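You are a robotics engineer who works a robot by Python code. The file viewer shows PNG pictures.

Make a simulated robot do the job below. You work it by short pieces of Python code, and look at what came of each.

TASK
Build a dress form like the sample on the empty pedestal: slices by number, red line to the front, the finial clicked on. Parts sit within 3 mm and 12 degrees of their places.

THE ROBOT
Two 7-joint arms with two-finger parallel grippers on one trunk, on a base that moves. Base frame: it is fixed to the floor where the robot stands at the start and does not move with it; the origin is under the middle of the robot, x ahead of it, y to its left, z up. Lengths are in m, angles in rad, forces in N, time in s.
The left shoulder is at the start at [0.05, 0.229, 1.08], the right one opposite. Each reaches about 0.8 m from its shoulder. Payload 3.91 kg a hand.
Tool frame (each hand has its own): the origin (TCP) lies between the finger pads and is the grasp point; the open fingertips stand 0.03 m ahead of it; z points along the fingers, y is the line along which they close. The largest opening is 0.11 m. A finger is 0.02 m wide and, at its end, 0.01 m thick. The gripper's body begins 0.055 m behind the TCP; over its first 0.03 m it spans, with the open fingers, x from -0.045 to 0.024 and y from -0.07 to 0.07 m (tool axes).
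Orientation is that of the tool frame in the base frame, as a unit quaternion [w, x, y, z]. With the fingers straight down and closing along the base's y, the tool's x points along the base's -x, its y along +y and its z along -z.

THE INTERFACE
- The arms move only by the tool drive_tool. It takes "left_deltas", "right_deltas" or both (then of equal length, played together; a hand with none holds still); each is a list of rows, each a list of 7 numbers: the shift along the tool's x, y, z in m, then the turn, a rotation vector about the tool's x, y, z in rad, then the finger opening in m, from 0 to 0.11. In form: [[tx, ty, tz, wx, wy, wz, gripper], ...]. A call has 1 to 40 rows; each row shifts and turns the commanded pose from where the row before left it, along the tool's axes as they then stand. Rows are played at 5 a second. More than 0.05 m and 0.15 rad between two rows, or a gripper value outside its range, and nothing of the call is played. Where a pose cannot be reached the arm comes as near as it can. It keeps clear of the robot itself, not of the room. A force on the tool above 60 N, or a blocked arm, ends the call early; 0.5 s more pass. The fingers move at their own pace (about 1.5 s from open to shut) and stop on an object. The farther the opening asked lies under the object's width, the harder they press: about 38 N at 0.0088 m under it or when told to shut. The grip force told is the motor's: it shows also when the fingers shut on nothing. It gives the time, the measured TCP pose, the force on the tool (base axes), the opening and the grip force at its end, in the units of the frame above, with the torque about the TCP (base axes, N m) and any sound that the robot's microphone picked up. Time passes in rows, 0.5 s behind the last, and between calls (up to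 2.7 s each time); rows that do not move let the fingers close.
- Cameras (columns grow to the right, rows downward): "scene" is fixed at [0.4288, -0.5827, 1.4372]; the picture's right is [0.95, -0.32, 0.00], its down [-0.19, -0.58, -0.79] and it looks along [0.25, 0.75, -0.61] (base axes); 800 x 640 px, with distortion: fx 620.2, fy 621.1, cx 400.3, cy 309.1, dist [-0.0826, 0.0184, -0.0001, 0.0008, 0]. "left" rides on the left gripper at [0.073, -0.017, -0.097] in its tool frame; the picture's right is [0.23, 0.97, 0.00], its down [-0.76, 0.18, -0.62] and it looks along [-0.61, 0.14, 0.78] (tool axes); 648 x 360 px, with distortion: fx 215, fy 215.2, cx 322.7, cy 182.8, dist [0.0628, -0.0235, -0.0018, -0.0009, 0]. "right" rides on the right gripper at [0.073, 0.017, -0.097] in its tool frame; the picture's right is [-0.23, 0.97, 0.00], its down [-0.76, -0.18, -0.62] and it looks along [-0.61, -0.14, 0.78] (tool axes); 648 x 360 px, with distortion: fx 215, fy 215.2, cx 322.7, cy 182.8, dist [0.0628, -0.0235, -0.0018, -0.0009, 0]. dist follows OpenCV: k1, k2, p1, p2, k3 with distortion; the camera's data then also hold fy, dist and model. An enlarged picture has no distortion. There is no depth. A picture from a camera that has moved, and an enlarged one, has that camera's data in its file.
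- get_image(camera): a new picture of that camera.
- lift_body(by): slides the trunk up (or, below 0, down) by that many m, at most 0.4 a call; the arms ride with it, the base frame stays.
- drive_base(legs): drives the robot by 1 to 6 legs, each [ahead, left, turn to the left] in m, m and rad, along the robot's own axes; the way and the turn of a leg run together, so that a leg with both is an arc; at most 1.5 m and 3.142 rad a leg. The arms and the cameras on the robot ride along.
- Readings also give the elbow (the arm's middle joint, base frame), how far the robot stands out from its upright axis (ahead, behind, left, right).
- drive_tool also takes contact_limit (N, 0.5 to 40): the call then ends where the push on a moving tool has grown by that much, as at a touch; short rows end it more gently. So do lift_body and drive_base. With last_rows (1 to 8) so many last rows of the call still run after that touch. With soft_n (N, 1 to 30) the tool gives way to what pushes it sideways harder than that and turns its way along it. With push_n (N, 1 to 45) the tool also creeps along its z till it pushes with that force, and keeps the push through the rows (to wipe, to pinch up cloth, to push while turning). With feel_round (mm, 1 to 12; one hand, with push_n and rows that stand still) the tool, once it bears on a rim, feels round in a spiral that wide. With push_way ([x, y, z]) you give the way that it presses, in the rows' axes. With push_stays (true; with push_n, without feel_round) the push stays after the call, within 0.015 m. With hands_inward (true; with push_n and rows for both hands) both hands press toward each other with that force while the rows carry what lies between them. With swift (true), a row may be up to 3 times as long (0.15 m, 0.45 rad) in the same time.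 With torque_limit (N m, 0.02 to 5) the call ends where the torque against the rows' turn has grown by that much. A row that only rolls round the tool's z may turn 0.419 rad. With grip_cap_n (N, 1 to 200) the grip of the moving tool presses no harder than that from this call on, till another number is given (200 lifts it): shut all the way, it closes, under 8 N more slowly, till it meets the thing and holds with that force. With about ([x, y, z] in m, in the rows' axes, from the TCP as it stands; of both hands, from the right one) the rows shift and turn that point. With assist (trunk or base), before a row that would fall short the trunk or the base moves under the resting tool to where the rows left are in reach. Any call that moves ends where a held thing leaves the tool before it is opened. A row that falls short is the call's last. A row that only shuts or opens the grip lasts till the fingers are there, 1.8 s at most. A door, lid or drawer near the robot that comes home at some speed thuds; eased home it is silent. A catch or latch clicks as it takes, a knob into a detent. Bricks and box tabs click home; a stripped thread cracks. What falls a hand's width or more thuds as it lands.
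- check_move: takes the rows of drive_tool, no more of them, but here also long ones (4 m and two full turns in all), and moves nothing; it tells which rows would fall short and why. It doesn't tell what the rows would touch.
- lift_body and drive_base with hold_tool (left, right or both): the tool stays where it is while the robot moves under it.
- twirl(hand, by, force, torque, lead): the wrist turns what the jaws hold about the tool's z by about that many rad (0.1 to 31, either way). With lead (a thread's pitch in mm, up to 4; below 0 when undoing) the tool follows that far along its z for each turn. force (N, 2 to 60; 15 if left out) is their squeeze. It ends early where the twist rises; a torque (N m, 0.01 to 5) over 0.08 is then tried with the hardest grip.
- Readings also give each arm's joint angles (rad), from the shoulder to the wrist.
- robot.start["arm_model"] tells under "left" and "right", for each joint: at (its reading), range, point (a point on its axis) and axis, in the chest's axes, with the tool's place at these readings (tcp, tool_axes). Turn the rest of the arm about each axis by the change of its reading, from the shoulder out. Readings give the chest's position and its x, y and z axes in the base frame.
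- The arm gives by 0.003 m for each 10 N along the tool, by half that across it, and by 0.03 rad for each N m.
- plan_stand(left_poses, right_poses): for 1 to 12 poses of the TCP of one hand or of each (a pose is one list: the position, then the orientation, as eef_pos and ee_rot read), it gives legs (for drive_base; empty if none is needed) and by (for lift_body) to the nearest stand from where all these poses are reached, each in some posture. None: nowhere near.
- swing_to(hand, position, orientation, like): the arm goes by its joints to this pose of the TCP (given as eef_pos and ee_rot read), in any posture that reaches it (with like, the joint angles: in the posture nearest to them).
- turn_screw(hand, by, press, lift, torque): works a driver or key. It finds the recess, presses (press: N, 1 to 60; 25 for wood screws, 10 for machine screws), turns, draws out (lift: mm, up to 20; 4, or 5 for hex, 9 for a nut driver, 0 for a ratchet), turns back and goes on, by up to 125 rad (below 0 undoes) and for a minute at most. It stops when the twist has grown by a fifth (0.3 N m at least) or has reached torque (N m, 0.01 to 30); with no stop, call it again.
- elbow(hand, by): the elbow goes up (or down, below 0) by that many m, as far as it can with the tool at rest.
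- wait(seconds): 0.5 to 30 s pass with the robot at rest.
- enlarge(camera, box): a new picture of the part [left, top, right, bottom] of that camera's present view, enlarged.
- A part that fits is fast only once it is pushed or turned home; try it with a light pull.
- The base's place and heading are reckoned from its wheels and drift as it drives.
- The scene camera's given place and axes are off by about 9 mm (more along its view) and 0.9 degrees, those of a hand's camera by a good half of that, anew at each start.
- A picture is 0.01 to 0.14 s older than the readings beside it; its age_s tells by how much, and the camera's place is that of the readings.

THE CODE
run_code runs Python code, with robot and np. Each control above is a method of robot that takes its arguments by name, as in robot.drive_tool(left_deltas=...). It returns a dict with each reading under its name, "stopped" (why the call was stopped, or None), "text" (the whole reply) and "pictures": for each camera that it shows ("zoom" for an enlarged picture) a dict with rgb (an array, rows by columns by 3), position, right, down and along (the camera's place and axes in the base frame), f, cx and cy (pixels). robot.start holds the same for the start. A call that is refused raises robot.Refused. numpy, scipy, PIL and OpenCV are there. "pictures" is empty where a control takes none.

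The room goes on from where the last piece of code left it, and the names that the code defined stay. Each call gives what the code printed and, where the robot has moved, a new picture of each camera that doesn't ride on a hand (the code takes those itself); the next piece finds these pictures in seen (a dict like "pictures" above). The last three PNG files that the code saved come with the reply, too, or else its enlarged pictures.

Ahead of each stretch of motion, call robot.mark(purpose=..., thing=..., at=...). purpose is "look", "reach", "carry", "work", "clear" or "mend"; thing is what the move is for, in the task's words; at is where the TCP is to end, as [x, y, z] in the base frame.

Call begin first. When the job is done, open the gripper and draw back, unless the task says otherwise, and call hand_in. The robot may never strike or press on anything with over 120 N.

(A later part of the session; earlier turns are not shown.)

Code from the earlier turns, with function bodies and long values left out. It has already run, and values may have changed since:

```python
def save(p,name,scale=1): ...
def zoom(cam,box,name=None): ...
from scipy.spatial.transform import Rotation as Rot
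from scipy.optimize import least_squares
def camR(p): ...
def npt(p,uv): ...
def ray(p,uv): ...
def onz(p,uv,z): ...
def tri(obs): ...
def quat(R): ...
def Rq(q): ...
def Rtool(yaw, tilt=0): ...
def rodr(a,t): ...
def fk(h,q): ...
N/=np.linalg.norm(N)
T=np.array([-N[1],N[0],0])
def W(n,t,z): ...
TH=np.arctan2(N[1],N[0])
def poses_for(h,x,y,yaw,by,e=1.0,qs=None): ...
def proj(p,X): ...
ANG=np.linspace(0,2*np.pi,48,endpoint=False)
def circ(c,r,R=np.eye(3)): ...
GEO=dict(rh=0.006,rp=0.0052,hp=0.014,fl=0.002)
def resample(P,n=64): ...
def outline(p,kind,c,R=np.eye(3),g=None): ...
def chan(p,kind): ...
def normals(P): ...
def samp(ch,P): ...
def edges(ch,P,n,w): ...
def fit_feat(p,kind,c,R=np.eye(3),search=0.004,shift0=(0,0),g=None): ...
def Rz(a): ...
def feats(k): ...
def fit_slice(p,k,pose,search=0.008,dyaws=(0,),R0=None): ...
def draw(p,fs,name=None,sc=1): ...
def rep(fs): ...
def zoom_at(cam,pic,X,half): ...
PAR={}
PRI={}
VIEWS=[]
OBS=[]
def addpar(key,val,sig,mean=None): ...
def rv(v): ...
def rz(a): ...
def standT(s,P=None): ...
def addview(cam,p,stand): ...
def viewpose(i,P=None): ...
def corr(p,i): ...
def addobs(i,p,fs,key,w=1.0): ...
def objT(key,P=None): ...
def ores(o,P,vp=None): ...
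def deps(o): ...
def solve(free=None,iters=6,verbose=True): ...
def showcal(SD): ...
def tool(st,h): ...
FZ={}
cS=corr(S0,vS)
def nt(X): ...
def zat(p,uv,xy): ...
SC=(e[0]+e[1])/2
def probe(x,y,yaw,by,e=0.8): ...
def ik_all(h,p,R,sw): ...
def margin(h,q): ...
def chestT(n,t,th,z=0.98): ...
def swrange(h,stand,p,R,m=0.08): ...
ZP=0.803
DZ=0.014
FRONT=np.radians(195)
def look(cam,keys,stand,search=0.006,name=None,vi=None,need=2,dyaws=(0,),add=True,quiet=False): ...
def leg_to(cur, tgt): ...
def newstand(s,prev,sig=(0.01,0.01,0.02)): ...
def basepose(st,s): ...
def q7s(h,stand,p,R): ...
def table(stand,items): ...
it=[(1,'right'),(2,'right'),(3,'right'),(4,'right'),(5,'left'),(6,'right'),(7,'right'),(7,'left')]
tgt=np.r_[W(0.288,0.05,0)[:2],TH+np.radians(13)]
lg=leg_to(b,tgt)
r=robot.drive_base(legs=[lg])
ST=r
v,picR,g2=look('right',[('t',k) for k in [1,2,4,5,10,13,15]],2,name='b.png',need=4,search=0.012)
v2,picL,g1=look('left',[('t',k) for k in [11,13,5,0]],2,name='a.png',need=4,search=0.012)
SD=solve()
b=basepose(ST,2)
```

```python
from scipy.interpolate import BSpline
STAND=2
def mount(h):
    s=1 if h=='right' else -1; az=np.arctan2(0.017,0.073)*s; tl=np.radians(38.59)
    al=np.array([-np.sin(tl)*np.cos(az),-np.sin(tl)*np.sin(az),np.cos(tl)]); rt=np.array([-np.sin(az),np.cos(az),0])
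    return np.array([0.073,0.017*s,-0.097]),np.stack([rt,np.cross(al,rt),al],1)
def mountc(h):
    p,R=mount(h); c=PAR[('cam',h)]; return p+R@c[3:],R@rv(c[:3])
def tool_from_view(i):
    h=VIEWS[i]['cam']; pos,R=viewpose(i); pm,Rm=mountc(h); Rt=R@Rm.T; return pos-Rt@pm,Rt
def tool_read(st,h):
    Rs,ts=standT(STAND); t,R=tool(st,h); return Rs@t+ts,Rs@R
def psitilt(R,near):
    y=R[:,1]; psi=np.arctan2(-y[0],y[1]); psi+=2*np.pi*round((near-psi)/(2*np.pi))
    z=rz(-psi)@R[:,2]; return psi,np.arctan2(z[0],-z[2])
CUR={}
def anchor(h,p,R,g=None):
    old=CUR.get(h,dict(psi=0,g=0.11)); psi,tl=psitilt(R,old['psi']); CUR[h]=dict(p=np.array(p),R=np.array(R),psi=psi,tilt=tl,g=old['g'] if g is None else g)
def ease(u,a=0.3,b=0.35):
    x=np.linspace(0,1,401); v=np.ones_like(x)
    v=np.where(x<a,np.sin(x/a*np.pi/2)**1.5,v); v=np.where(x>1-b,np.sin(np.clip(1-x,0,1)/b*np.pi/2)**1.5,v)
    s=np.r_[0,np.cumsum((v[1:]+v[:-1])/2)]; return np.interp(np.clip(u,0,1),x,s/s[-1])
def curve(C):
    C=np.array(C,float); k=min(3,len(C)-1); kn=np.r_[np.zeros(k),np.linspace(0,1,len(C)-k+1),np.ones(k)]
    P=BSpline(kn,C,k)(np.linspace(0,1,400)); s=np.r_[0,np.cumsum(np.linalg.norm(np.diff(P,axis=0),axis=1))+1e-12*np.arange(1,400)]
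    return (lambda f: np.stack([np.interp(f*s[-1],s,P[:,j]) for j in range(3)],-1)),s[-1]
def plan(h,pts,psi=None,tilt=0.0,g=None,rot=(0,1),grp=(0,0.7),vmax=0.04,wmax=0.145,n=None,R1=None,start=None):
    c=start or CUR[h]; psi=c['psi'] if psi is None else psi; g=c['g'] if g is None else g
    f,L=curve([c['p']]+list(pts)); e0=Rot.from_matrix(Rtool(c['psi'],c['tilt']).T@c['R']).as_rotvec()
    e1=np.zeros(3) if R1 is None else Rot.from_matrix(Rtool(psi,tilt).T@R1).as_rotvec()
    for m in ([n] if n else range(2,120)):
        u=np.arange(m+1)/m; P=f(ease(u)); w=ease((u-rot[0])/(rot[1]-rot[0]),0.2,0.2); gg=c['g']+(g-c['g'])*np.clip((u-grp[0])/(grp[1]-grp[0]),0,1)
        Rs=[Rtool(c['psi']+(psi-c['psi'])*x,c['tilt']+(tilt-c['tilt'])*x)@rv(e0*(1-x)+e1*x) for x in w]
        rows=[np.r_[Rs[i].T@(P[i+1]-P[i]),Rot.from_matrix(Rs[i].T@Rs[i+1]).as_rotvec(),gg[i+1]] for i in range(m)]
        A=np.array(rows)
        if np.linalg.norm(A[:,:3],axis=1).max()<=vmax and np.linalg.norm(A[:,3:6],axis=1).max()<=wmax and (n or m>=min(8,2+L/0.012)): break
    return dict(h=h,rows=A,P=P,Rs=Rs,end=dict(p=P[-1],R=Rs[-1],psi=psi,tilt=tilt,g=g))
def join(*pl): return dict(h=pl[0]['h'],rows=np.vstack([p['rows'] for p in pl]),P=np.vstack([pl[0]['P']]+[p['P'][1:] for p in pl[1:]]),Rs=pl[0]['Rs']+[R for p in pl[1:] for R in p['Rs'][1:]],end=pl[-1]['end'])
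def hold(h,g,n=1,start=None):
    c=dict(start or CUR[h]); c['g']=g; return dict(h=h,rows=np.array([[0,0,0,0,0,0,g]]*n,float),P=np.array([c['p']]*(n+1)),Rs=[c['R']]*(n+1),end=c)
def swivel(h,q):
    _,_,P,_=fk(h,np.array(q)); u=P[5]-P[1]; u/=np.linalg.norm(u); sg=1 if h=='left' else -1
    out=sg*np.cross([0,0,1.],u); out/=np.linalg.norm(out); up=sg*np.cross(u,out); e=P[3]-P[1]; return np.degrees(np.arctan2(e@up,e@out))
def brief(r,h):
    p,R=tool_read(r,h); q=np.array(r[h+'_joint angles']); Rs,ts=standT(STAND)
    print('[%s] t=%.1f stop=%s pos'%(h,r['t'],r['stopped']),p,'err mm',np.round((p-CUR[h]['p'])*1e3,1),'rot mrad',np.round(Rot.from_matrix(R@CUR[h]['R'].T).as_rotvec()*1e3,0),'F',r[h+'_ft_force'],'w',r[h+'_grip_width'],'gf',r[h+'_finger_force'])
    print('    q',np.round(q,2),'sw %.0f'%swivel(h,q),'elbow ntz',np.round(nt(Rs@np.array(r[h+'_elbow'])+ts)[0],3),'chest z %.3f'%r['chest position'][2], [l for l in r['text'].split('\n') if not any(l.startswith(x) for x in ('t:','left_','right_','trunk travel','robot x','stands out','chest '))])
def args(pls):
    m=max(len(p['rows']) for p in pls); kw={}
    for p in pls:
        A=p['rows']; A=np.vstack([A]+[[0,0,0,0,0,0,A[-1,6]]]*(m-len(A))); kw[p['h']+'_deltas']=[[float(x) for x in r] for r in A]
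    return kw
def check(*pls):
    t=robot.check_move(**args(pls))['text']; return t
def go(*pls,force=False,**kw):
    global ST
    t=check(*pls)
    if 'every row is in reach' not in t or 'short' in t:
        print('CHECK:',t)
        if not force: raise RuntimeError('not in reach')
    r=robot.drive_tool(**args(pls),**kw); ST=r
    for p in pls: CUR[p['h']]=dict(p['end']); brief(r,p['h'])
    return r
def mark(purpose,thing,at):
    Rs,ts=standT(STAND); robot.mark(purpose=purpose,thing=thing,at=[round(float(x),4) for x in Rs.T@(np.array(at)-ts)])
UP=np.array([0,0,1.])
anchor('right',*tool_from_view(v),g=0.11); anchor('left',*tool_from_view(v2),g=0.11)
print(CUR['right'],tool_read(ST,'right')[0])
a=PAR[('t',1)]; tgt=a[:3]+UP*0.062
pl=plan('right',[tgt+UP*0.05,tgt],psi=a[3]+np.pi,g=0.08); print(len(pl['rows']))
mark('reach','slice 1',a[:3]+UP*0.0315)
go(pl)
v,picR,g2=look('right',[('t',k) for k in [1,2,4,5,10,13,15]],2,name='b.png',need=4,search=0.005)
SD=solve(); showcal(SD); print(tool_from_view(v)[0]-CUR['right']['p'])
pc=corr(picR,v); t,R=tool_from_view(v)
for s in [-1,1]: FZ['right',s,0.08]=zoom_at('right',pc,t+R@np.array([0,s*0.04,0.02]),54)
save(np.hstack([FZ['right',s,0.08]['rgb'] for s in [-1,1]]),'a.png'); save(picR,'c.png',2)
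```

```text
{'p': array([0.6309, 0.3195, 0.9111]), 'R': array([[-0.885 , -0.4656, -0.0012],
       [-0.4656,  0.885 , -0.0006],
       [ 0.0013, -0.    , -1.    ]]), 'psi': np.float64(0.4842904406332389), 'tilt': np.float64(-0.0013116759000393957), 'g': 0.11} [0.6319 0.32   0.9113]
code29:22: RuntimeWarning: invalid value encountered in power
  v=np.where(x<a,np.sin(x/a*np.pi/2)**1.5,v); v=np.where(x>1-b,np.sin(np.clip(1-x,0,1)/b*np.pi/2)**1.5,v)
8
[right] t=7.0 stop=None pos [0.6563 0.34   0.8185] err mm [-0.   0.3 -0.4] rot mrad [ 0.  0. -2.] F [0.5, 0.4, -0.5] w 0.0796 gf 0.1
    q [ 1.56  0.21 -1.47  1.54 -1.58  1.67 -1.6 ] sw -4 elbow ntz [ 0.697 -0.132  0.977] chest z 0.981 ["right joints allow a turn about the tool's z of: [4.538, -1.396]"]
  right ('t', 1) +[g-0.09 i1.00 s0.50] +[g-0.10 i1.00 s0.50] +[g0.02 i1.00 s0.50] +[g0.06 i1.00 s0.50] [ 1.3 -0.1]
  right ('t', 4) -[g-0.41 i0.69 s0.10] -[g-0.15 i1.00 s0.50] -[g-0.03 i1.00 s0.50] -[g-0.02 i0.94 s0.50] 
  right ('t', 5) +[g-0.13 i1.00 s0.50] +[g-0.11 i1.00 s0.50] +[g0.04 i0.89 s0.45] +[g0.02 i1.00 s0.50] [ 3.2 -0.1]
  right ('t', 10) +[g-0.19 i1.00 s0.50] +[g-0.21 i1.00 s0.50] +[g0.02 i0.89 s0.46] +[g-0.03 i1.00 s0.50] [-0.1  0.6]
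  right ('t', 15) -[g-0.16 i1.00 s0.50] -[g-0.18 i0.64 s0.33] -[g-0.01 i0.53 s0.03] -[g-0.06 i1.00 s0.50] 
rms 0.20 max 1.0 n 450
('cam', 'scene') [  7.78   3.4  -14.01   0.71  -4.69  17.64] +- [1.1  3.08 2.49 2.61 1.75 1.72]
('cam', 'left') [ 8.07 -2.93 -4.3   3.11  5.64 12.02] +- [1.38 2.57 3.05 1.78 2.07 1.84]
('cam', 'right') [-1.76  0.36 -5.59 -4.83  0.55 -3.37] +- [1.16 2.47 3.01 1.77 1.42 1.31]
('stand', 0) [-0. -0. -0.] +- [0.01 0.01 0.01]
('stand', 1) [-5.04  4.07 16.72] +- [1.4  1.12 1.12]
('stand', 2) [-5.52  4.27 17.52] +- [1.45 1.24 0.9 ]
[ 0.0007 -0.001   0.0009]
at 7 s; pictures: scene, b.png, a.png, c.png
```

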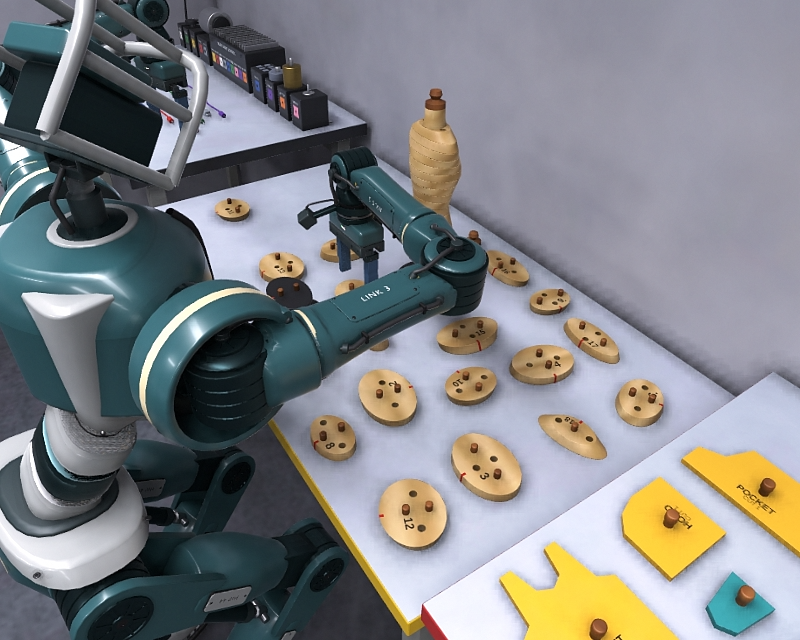

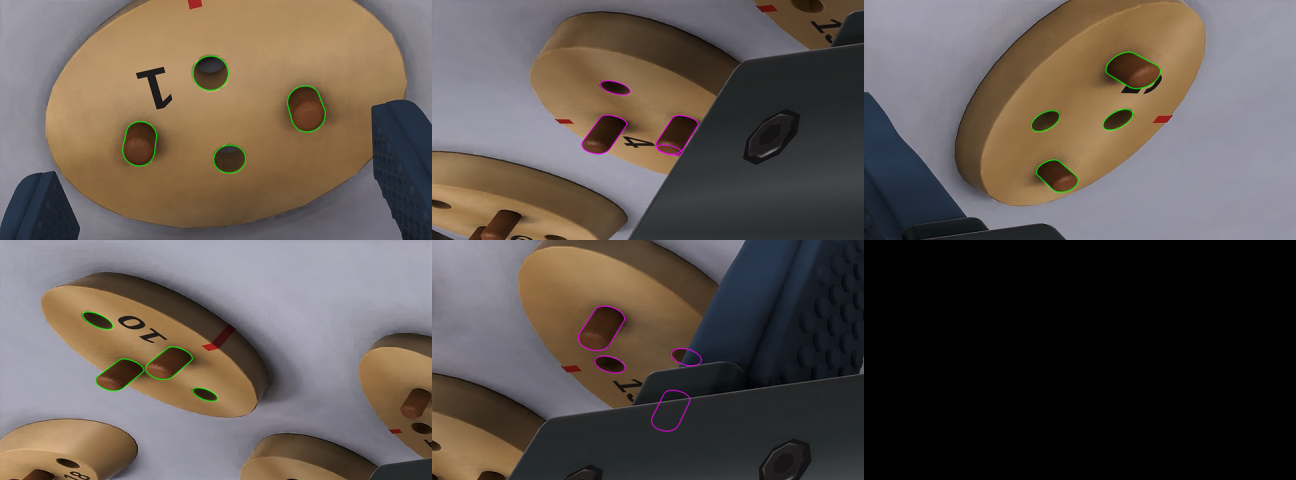

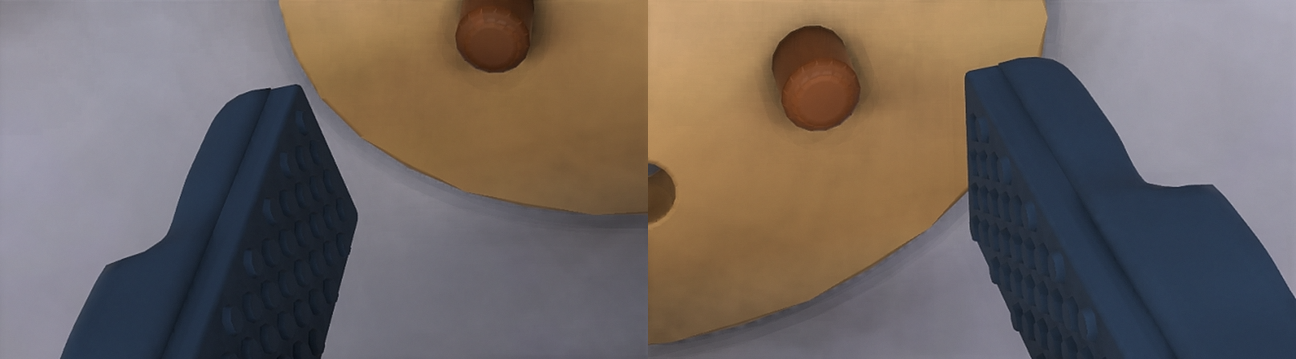

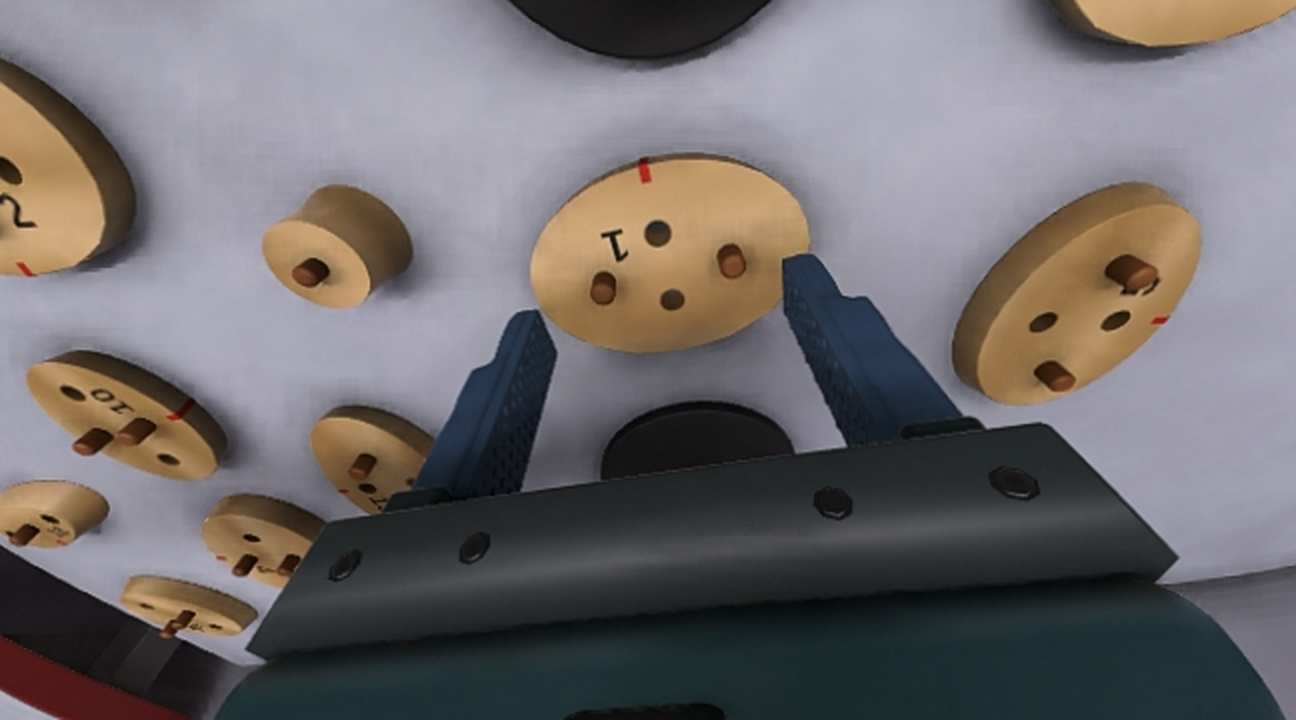

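```python
import warnings; warnings.filterwarnings('ignore')
FT=[('right',-1,0.1102,FZ['right',-1],[(347,87),(412,215)]),('right',1,0.1102,FZ['right',1],[(358,80),(350,235)]),
    ('right',-1,0.0796,FZ['right',-1,0.08],[(298,85),(357,215)]),('right',1,0.0796,FZ['right',1,0.08],[(318,72),(323,237)])]
def fingerfit(FT,h):
    pm,Rm=mountc(h)
    def res(x):
        out=[]
        for hh,s,w,p,uv in FT:
            if hh!=h: continue
            C=np.array([[x[0]+x[3],x[1]+s*(w/2+x[4]),x[2]],[x[0]-x[3],x[1]+s*(w/2+x[4]),x[2]]])@rz(x[5]).T
            c=(C-pm)@Rm; out.append((c[:,:2]/c[:,2:]-npt(p,uv)[:,:2]).ravel()*1290)
        return np.concatenate(out)
    s=least_squares(res,[0,0,0.03,0.01,0,0]); print('x,y,z,halfw,pad,yaw',np.round(s.x*1e3,2),np.round(s.fun,1)); return s.x
fingerfit(FT,'right')
print([(k,np.round(PAR[('t',k)][2],4)) for k in range(19)])
```

```text
x,y,z,halfw,pad,yaw [-2.77 -0.16 29.91  9.96  1.96  0.42] [-1.5 -0.7  0.7  0.6 -0.4  0.6  0.8  5.6  0.5 -0.8  0.6  2.1 -0.3  1.1 -0.2 -8.5]
[(0, np.float64(0.8029)), (1, np.float64(0.7569)), (2, np.float64(0.7568)), (3, np.float64(0.7569)), (4, np.float64(0.7568)), (5, np.float64(0.757)), (6, np.float64(0.7573)), (7, np.float64(0.7568)), (8, np.float64(0.7568)), (9, np.float64(0.7571)), (10, np.float64(0.7568)), (11, np.float64(0.7567)), (12, np.float64(0.7568)), (13, np.float64(0.7568)), (14, np.float64(0.757)), (15, np.float64(0.7571)), (16, np.float64(0.7571)), (17, np.float64(0.7572)), (18, np.float64(0.7572))]
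at 7 s; pictures: none, as the robot has not moved
```

```python
picL=robot.get_image(camera='left')['pictures']['left']
pc=corr(picL,v2); t,R=tool_from_view(v2)
for s in [-1,1]: FZ['left',s,'b']=zoom_at('left',pc,t+R@np.array([0,s*0.055,0.02]),54)
save(np.hstack([FZ['left',s,'b']['rgb'] for s in [-1,1]]),'a.png')
```

```text
at 7 s; pictures: a.png
```

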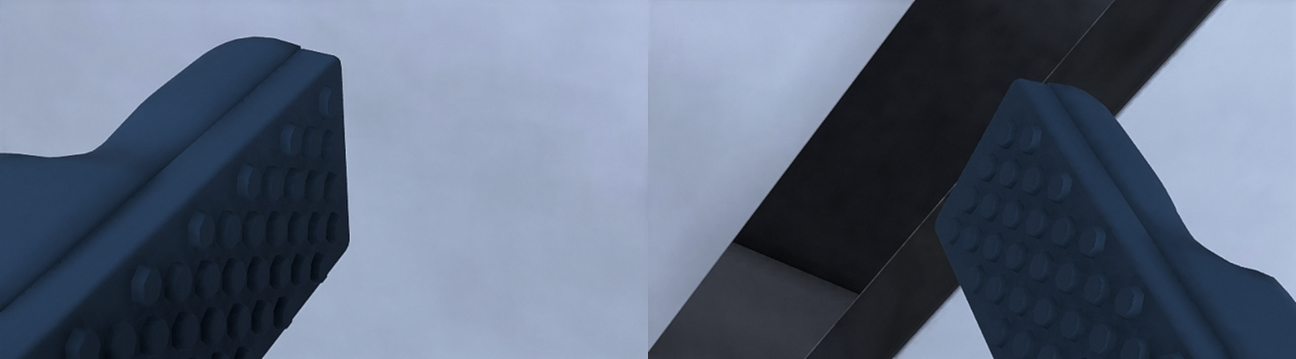

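```python
FT+=[('left',-1,0.11,FZ['left',-1,'b'],[(340,58),(350,245)]),('left',1,0.11,FZ['left',1,'b'],[(369,79),(286,228)])]
fingerfit(FT,'left')
addpar(('pad',0),[0.002,0.0098],[0.001,0.0003])
_ores,_deps=ores,deps
def ores(o,P,vp=None):
    if 'tip' in o:
        h,s,w=o['tip']; pm,Rm=mountc(h); pad,hw=P[('pad',0)]
        C=np.array([[hw,s*(w/2+pad),0.03],[-hw,s*(w/2+pad),0.03]]); c=(C-pm)@Rm
        return ((c[:,:2]/c[:,2:]-o['n'])/0.003).ravel()
    return _ores(o,P,vp)
def deps(o): return [('cam',o['tip'][0]),('pad',0)] if 'tip' in o else _deps(o)
for h,s,w,p,uv in FT: OBS.append(dict(tip=(h,s,w),n=npt(p,uv)[:,:2],v=None,key=None))
# all slices lie on one level: loosen the absolute prior, tie them together
addpar(('ztab',0),[0.757],0.02)
_o2,_d2=ores,deps
def ores(o,P,vp=None):
    if 'tie' in o: return np.array([(P[o['tie']][2]-P[('ztab',0)][0])/0.0002])
    return _o2(o,P,vp)
def deps(o): return [o['tie'],('ztab',0)] if 'tie' in o else _d2(o)
for k in range(1,19): PRI[('t',k)][1][2]=0.05; OBS.append(dict(tie=('t',k),v=None,key=None))
SD=solve(); showcal(SD); print(PAR[('pad',0)],PAR[('ztab',0)],SD[('ztab',0)],PAR[('t',0)],np.degrees(PAR[('t',0)][3]))
fingerfit(FT,'right'); fingerfit(FT,'left')
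print(tool_from_view(v)[0],tool_read(ST,'right')[0],PAR[('t',1)])
print([np.round(PAR[k]*1e3,1) for k in PAR if k[0]=='view'])
```

```text
x,y,z,halfw,pad,yaw [-574.35  115.53 1101.13   98.91  514.46    2.52] [ 0.6 -0.6 -0.7  0.8 -0.1  0.6  0.1 -0.9]
rms 0.26 max 2.3 n 492
('cam', 'scene') [  7.38   3.65 -13.89  -0.15  -2.02  19.23] +- [0.77 1.05 0.84 1.28 1.21 1.2 ]
('cam', 'left') [ 7.8  -3.14 -4.29  2.39  2.69 14.53] +- [1.13 1.08 0.96 0.25 0.33 1.2 ]
('cam', 'right') [-1.95 -0.16 -5.38 -5.11 -2.13 -1.24] +- [0.89 0.94 0.98 0.2  0.26 1.33]
('stand', 0) [-0. -0. -0.] +- [0.01 0.01 0.01]
('stand', 1) [-5.19  4.08 16.98] +- [0.47 0.51 1.09]
('stand', 2) [-5.66  4.09 17.82] +- [0.46 0.48 0.87]
[0.0009 0.0097] [0.7536] [0.0012] [ 0.5301  0.3255  0.7997 -2.8796] -164.9871472945494
x,y,z,halfw,pad,yaw [-1.97 -0.35 33.23  9.96  1.96  0.73] [-1.5 -0.7  0.7  0.6 -0.4  0.6  0.8  5.6  0.5 -0.8  0.6  2.1 -0.3  1.1 -0.2 -8.5]
x,y,z,halfw,pad,yaw [-1910.66   380.61  3606.68   306.55  1709.64     2.61] [ 0.6 -0.6 -0.7  0.8 -0.   0.6  0.1 -0.9]
[0.6569 0.3384 0.8198] [0.6567 0.3383 0.8185] [ 0.659   0.3413  0.7536 -2.8668]
[array([ 0.3, -0.9,  0.9,  0.1, -0.1,  1.5]), array([ 0. ,  0.4,  0.4, -1. , -0.3,  0.6]), array([-0.3, -0.3, -0.7, -0.1,  0.1, -0.4]), array([ 0.8,  0.8, -0.5,  0.2, -0.2,  0.1]), array([-0.3,  0.3, -0. ,  0.1,  0.1,  0. ]), array([-0.1, -0.3, -0.3, -0.1,  0.1, -0.2]), array([-1.1, -0.3, -0.2,  0.1,  0.4, -0.6]), array([ 0.4,  1.2, -0. ,  0.3, -0.1,  0.1]), array([ 0.3, -1. ,  0.4, -0.2, -0.3,  0.8])]
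at 7 s; pictures: none, as the robot has not moved
```

```python
def ease(u,a=0.3,b=0.35):
    x=np.linspace(0,1,401); v=np.minimum(np.sin(np.clip(x/a,0,1)*np.pi/2),np.sin(np.clip((1-x)/b,0,1)*np.pi/2))**1.5
    s=np.r_[0,np.cumsum((v[1:]+v[:-1])/2)]; return np.interp(np.clip(u,0,1),x,s/s[-1])
def lin(h,d,n,start=None,g=None):
    c=dict(start or CUR[h]); d=np.array(d,float); g=c['g'] if g is None else g
    P=c['p']+np.arange(n+1)[:,None]/n*d; rows=np.array([np.r_[c['R'].T@d/n,0,0,0,g]]*n); c['p']=P[-1]; c['g']=g
    return dict(h=h,rows=rows,P=P,Rs=[c['R']]*(n+1),end=c)
anchor('right',*tool_from_view(v))
a=PAR[('t',1)]
p1=plan('right',[a[:3]+UP*0.05,a[:3]+UP*0.0375],psi=a[3]+np.pi,g=0.078)
p2=lin('right',-UP*0.011,11,p1['end'])
r=go(join(p1,p2),contact_limit=2.5)
v,picR,g2=look('right',[('t',k) for k in [1,5,10]],2,name='b.png',need=2,search=0.003)
SD=solve(); t,R=tool_from_view(v); print(t,R.T@(PAR[('t',1)][:3]-t)); save(picR,'c.png',2)
```

```text
[right] t=10.6 stop=stopped in row 14 (right hand): the force on the tool changed by as much as was asked; the commanded pose now lies on the row's line, as far along as the tool got pos [0.6612 0.342  0.7831] err mm [2.3 0.7 3. ] rot mrad [ 0.  0. -2.] F [0.8, 0.4, 0.4] w 0.0778 gf 0.2
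    q [ 1.51  0.2  -1.52  1.52 -1.63  1.61 -1.61] sw -4 elbow ntz [ 0.702 -0.135  0.961] chest z 0.981 ["right joints allow a turn about the tool's z of: [4.712, -1.396]", "stopped in row 14 (right hand): the force on the tool changed by as much as was asked; the commanded pose now lies on the row's line, as far along as the tool got"]
  right ('t', 1) +[g-0.17 i1.00 s0.50] +[g-0.17 i1.00 s0.48] +[g-0.15 i1.00 s0.49] +[g-0.13 i0.97 s0.48] [ 0.5 -0.6]
  right ('t', 5) +[g-0.20 i1.00 s0.50] +[g-0.20 i1.00 s0.50] +[g-0.13 i0.94 s0.49] +[g-0.12 i1.00 s0.50] [-0.4 -0.5]
  right ('t', 10) -[g-0.41 i0.66 s0.43] +[g-0.24 i1.00 s0.50] +[g-0.08 i0.91 s0.44] +[g-0.12 i0.91 s0.47] [ 2.  -1.4]
rms 0.27 max 2.3 n 514
[0.6596 0.3416 0.7843] [ 0.0004 -0.0001  0.0314]
at 11 s; pictures: scene, b.png, c.png
```

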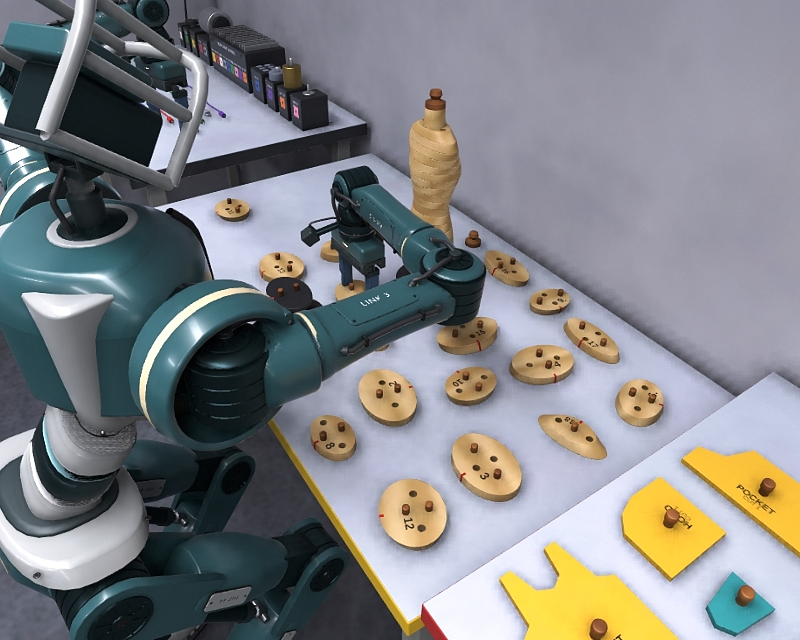

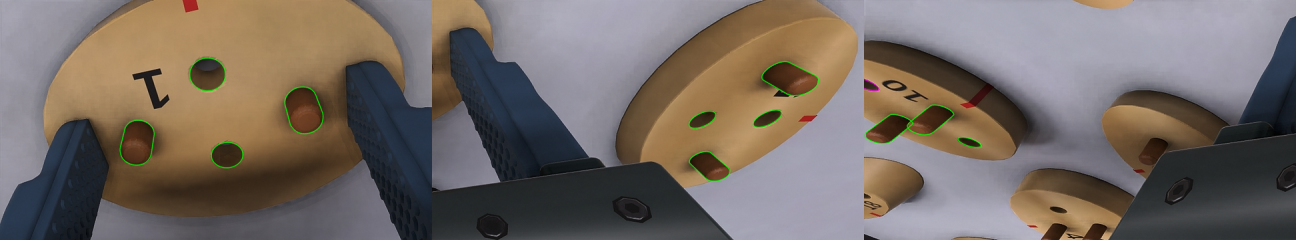

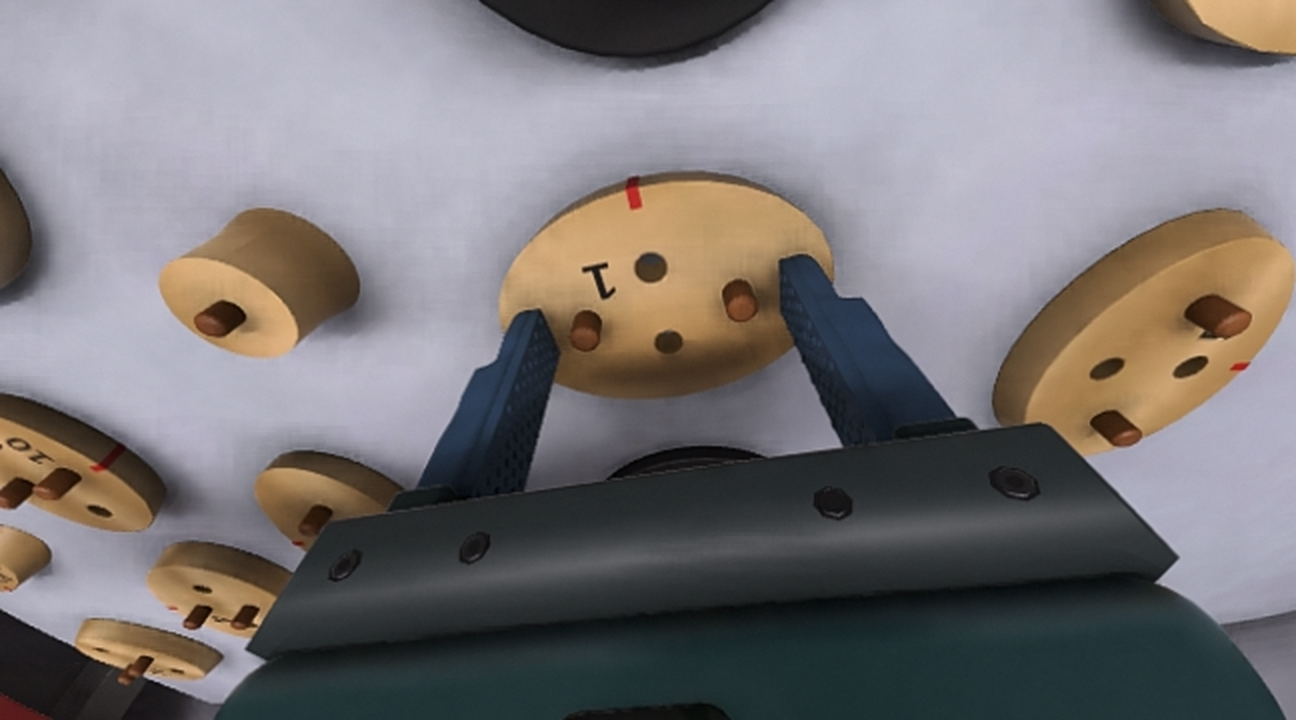

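```python
_o3,_d3=ores,deps
def ores(o,P,vp=None):
    if 'touch' in o:
        t,R=tool_from_view(o['v']); return np.array([((R.T@(P[o['key']][:3]-t))[2]-0.0303)/0.0003])
    return _o3(o,P,vp)
OBS.append(dict(touch=1,v=v,key=('t',1)))
SD=solve(); showcal(SD); print(PAR[('pad',0)],PAR[('ztab',0)],PAR[('t',0)])
anchor('right',*tool_from_view(v))
p1=lin('right',UP*0.001,1); p2=hold('right',0.054,2,p1['end'])
r=go(join(p1,p2))
def inhand(h,k,v,pic,guess,name=None,search=0.003):
    """pose of the held slice in the tool frame; guess=(p,R) in the tool frame"""
    t,R=tool_from_view(v); pc=corr(pic,v); pg=t+R@guess[0]; Rg=R@guess[1]
    p=corr(zoom_at(h,pc,pg,80),v); pos,Rc=viewpose(v); F=feats(k)
    for it in range(2):
        fs=fit_slice(p,k,np.r_[pg,0],search if it==0 else 0.001,R0=Rg); g=[f for f in fs if f['good'] and f['inl']>0.7]
        loc=np.array([F[f['j']][1]+[0,0,0 if f['kind']=='hole' else GEO['hp']/2] for f in g]); n=npt(p,[f['uv'] for f in g])[:,:2]
        w=np.array([1 if f['kind']=='hole' else 0.6 for f in g])[:,None]
        def res(x):
            c=(loc@(rv(x[3:])@Rg).T+pg+x[:3]-pos)@Rc
            return np.r_[(w*(c[:,:2]/c[:,2:]-n)/0.0004).ravel(),x[:2]/0.005,x[2]/0.002,x[3:5]/0.01,x[5]/0.1]
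        s=least_squares(res,np.zeros(6)); pg=pg+s.x[:3]; Rg=rv(s.x[3:])@Rg
    if name: draw(p,fs,name,2)
    ph,Rh=R.T@(pg-t),R.T@Rg
    print('  in hand',rep(fs),'p mm',np.round(ph*1e3,2),'d rot mrad',np.round(Rot.from_matrix(Rh@guess[1].T).as_rotvec()*1e3,0),'res',np.round(np.abs(s.fun[:-6]).max(),1))
    return ph,Rh
v,picR,g2=look('right',[('t',k) for k in [5,10]],2,need=3,search=0.003)
solve(free=[('view',v)]); t,R=tool_from_view(v); Ro,to=objT(('t',1))
G0=(R.T@(to-t),R.T@Ro); print(G0[0])
GH=inhand('right',1,v,picR,G0,'a.png')
```

```text
rms 0.27 max 2.4 n 515
('cam', 'scene') [  7.18   3.59 -13.78  -0.24  -2.49  18.33] +- [0.76 1.03 0.83 1.04 0.88 0.88]
('cam', 'left') [ 7.81 -3.14 -4.26  2.46  2.78 14.02] +- [1.1  1.06 0.95 0.24 0.27 0.49]
('cam', 'right') [-1.98 -0.51 -5.5  -5.12 -1.99 -2.01] +- [0.83 0.89 0.96 0.2  0.2  0.37]
('stand', 0) [-0. -0. -0.] +- [0.01 0.01 0.01]
('stand', 1) [-5.12  4.28 17.14] +- [0.46 0.46 1.08]
('stand', 2) [-5.57  4.09 18.01] +- [0.45 0.45 0.83]
[0.0011 0.0098] [0.754] [ 0.5298  0.3255  0.8001 -2.8798]
[right] t=11.6 stop=None pos [0.6598 0.3413 0.7853] err mm [ 0.1 -0.3  0. ] rot mrad [-1.  2.  9.] F [-0.4, 0.0, -0.9] w 0.061 gf 26.4
    q [ 1.51  0.2  -1.51  1.52 -1.63  1.61 -1.62] sw -4 elbow ntz [ 0.699 -0.134  0.963] chest z 0.981 ["right joints allow a turn about the tool's z of: [4.712, -1.396]"]
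  right ('t', 5) +[g-0.20 i1.00 s0.50] +[g-0.21 i1.00 s0.50] +[g-0.06 i0.97 s0.49] +[g-0.08 i1.00 s0.50] [0.9 0.5]
  right ('t', 10) -[g-0.56 i0.58 s0.38] -[g-0.21 i1.00 s0.50] -[g-0.04 i0.91 s0.44] -[g-0.05 i0.89 s0.48] 
rms 0.67 max 1.2 n 8
[0.0006 0.0006 0.0316]
  in hand +[g-0.13 i1.00 s0.50] +[g-0.14 i1.00 s0.47] +[g-0.07 i1.00 s0.49] +[g-0.10 i0.92 s0.50] p mm [-0.01 -0.09 31.72] d rot mrad [ 2. -1. -1.] res 0.3
at 12 s; pictures: scene, a.png
```

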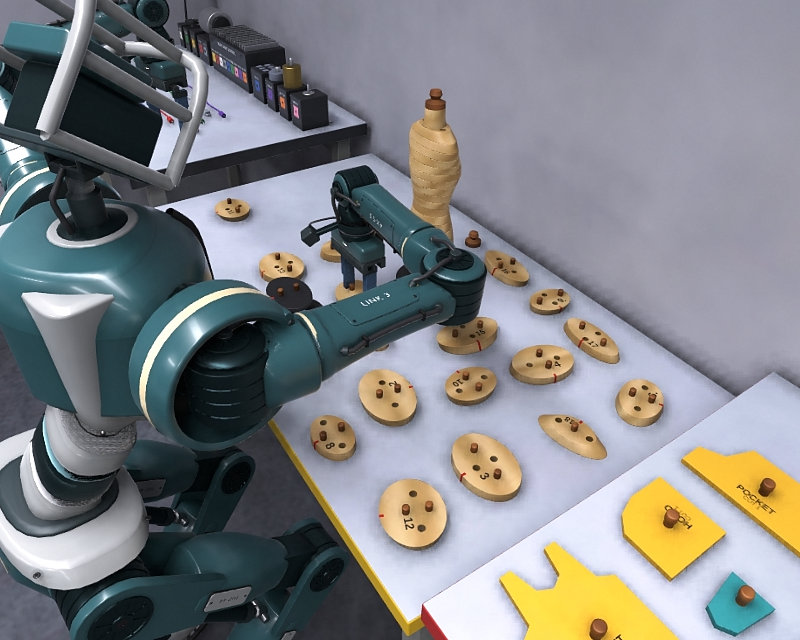

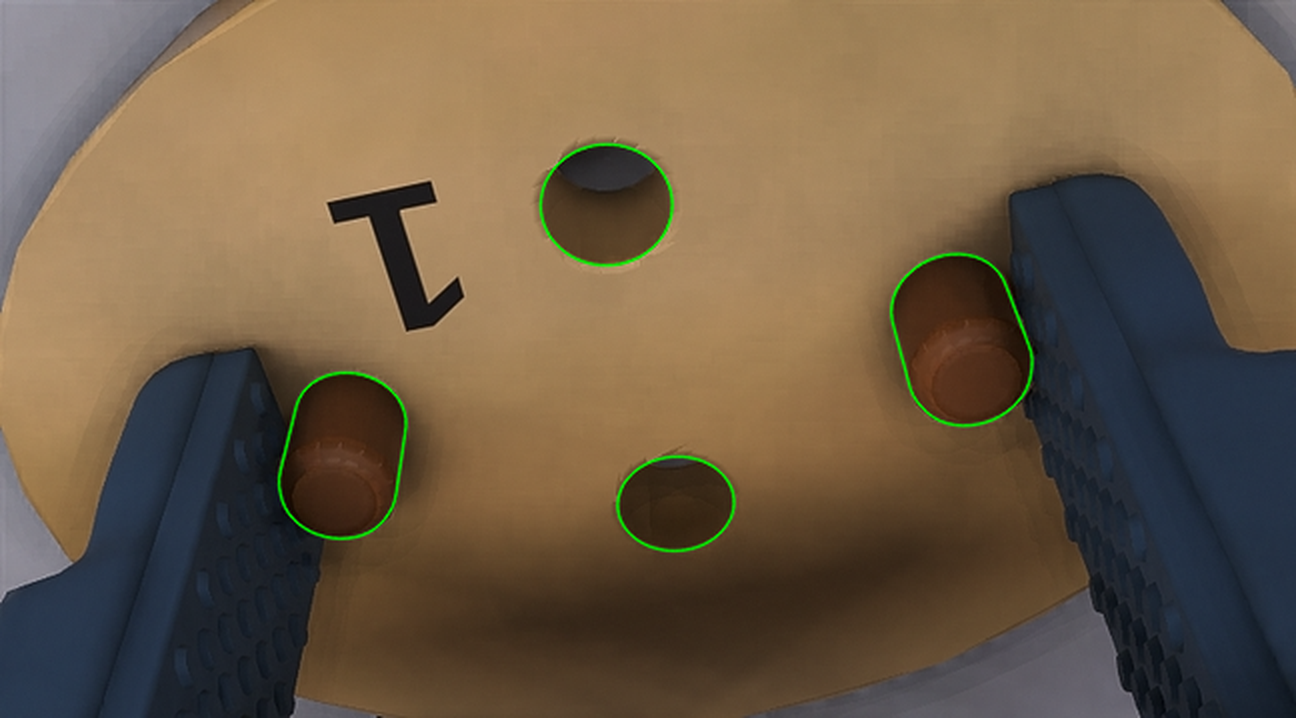

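```python
SAMP=SC+np.array([0.003,0.001,0]); STACK=dict(k=0)
def ztop(k): return PAR[('t',0)][2]+DZ*k
def sd_ecyl(X,c,a,b,zt):
    d=X-c; u=d@N; w=d@T; r=np.hypot(u,w)+1e-9; re=1/np.sqrt((u/r/a)**2+(w/r/b)**2+1e-12); dr=r-re; dz=X[:,2]-zt
    return np.where((dr>0)&(dz>0),np.hypot(dr,dz),np.maximum(dr,dz))
def obst(X):
    n=X@N; t=X@T; z=X[:,2]; P0=PAR[('t',0)][:3]; zt=ztop(STACK['k'])
    o={}
    o['sample']=np.minimum(np.minimum(sd_ecyl(X,SAMP,0.052,0.066,1.052),sd_ecyl(X,SAMP,0.02,0.02,1.115)),sd_ecyl(X,SAMP,0.068,0.064,0.775))
    o['stack']=np.minimum(np.minimum(sd_ecyl(X,P0,0.05 if STACK['k'] else 0.04,0.066,zt),sd_ecyl(X,P0,0.021,0.032,zt+0.012+STACK.get('extra',0))),sd_ecyl(X,P0,0.063,0.063,0.75))
    o['wall']=1.11-n
    d=np.c_[0.465-n,t+0.405,z-0.83]; o['rtable']=np.where((d>0).any(1),np.linalg.norm(np.maximum(d,0),axis=1),d.max(1))
    return o
def boxpts(x,y,z,n=(3,5,3)): return np.stack(np.meshgrid(np.linspace(*x,n[0]),np.linspace(*y,n[1]),np.linspace(*z,n[2])),-1).reshape(-1,3)
def handpts(h,g):
    s=1 if h=='right' else -1
    return np.vstack([boxpts((-0.047,0.026),(-0.072,0.072),(-0.09,-0.055)),boxpts((-0.07,0.035),(-0.04,0.04),(-0.17,-0.08)),boxpts((0.062,0.112),(0.02*s-0.03,0.02*s+0.03),(-0.14,-0.085),(3,3,3)),
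       boxpts((-0.011,0.011),(g/2,g/2+0.016),(-0.055,0.03),(2,2,4)),boxpts((-0.011,0.011),(-g/2-0.016,-g/2),(-0.055,0.03),(2,2,4))])
def chest_world(st=None):
    b=basepose(st or ST,STAND); return rz(b[2]),np.array([b[0],b[1],(st or ST)['chest position'][2]])
def clearance(pl,held=None,sw=None,chest=None,ab=(0.048,0.066),verbose=True):
    h=pl['h']; Rc,c=chest or chest_world(); sw=swivel(h,ST[h+'_joint angles']) if sw is None else sw; best={}; mm=np.full(7,9.)
    for i,(p,R) in enumerate(zip(pl['P'],pl['Rs'])):
        sets=[('hand',handpts(h,pl['rows'][max(0,i-1),6])@R.T+p,0)]
        if held is not None:
            E=np.c_[ab[0]*np.cos(ANG),ab[1]*np.sin(ANG),0*ANG]; E=np.vstack([E,E-[0,0,0.014],E*0.5-[0,0,0.014],[[0,0,-0.014]]])
            sets.append(('held',(E@held[1].T+held[0])@R.T+p,0))
        r=ik_all(h,Rc.T@(p-c),Rc.T@R,np.radians(sw))
        if r:
            mm=np.minimum(mm,margin(h,r[0])); J=fk(h,r[0])[2]@Rc.T+c; u=np.linspace(0,1,10)[:,None]
            sets+=[('upper',J[1]+(J[3]-J[1])*u,0.055),('elbow',J[3:4],0.06),('fore',J[3]+(J[5]-J[3])*u,0.045)]
        else: mm[3]=-9
        for nm,X,rad in sets:
            for on,d in obst(X).items():
                key=nm+'-'+on
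                if d.min()-rad<best.get(key,(9,0))[0]: best[key]=(d.min()-rad,i)
    if verbose: print('  rows',len(pl['rows']),'clear:',{k:(round(float(x[0]),3),x[1]) for k,x in best.items() if x[0]<0.04},'joint margins',np.round(mm,2))
    return best,mm
def slice_target(k):
    a=PAR[('t',0)]; return np.r_[a[:2],ztop(k)],rz(a[3])
def tool_for(ps,Rs,G):
    R=Rs@G[1].T; return ps-R@G[0],R
def carry_plan(h,k,G,psi_near,via,hover=0.017,rot=(0.1,0.9),**kw):
    ps,Rs=slice_target(k); p,R=tool_for(ps+UP*hover,Rs,G); psi,tl=psitilt(R,psi_near)
    return plan(h,list(via(p))+[p],psi=psi,tilt=tl,R1=R,rot=rot,**kw)
anchor('right',*tool_from_view(v))
c=CUR['right']['p']
pl=carry_plan('right',1,GH,0.26,lambda p:[c+UP*0.08,np.r_[(c[:2]*2+p[:2])/3,p[2]+0.025],p+UP*0.03],vmax=0.03)
clearance(pl,GH,ab=(0.042,0.06))
mark('carry','slice 1',pl['end']['p']-UP*0.017)
r=go(pl)
v,picR,g2=look('right',[('t',k) for k in [2,5,7,8,10,13]],2,name='b.png',need=4,search=0.004)
SD=solve(); t,R=tool_from_view(v); print(t-CUR['right']['p'],SD[('view',v)])
GH=inhand('right',1,v,picR,GH,'a.png'); save(picR,'c.png',2)
```

```text
rows 11 clear: {'hand-sample': (0.03, 0), 'hand-stack': (0.021, 11), 'held-stack': (0.005, 11)} joint margins [1.3  0.48 1.05 0.7  1.23 0.24 1.38]
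[right] t=14.1 stop=None pos [0.5283 0.3262 0.8615] err mm [-1.6  0.5 -1.3] rot mrad [ 2. -4. -2.] F [0.0, -0.8, -0.2] w 0.061 gf 26.7
    q [ 1.69  0.09 -1.46  1.81 -1.43  1.66 -1.18] sw 1 elbow ntz [ 0.69  -0.101  1.02 ] chest z 0.984 ["right joints allow a turn about the tool's z of: [5.061, -1.745]"]
  right ('t', 2) +[g-0.23 i1.00 s0.50] +[g-0.24 i1.00 s0.50] +[g-0.07 i1.00 s0.50] +[g-0.05 i1.00 s0.50] [0.5 2. ]
  right ('t', 5) -[g0.53 i0.56 s0.17] -[g-0.55 i0.61 s0.06] -[g-0.07 i0.98 s0.49] -[g-0.14 i0.53 s0.01] 
  right ('t', 7) +[g-0.17 i1.00 s0.50] +[g-0.18 i1.00 s0.50] +[g-0.08 i1.00 s0.49] +[g-0.10 i1.00 s0.49] [0.5 1.6]
  right ('t', 8) -[g1.25 i0.39 s0.23] -[g-0.19 i1.00 s0.50] -[g-0.80 i0.50 s0.27] -[g-0.05 i1.00 s0.50] 
  right ('t', 10) +[g-0.21 i1.00 s0.50] +[g-0.13 i0.62 s0.29] +[g-0.06 i1.00 s0.50] +[g-0.08 i1.00 s0.50] [0.6 2.3]
  right ('t', 13) +[g-0.16 i1.00 s0.50] +[g-0.15 i1.00 s0.50] +[g-0.06 i0.98 s0.49] +[g-0.06 i1.00 s0.50] [1.5 1.6]
rms 0.28 max 2.4 n 555
[-0.0006  0.0002 -0.0005] [0.0007 0.0006 0.0005 0.0002 0.0002 0.0001]
  in hand +[g-0.16 i1.00 s0.50] +[g-0.14 i1.00 s0.50] +[g-0.08 i0.98 s0.50] +[g-0.07 i0.95 s0.50] p mm [ 0.01 -0.09 31.69] d rot mrad [-1. -2.  0.] res 0.3
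at 14 s; pictures: scene, b.png, a.png, c.png
```

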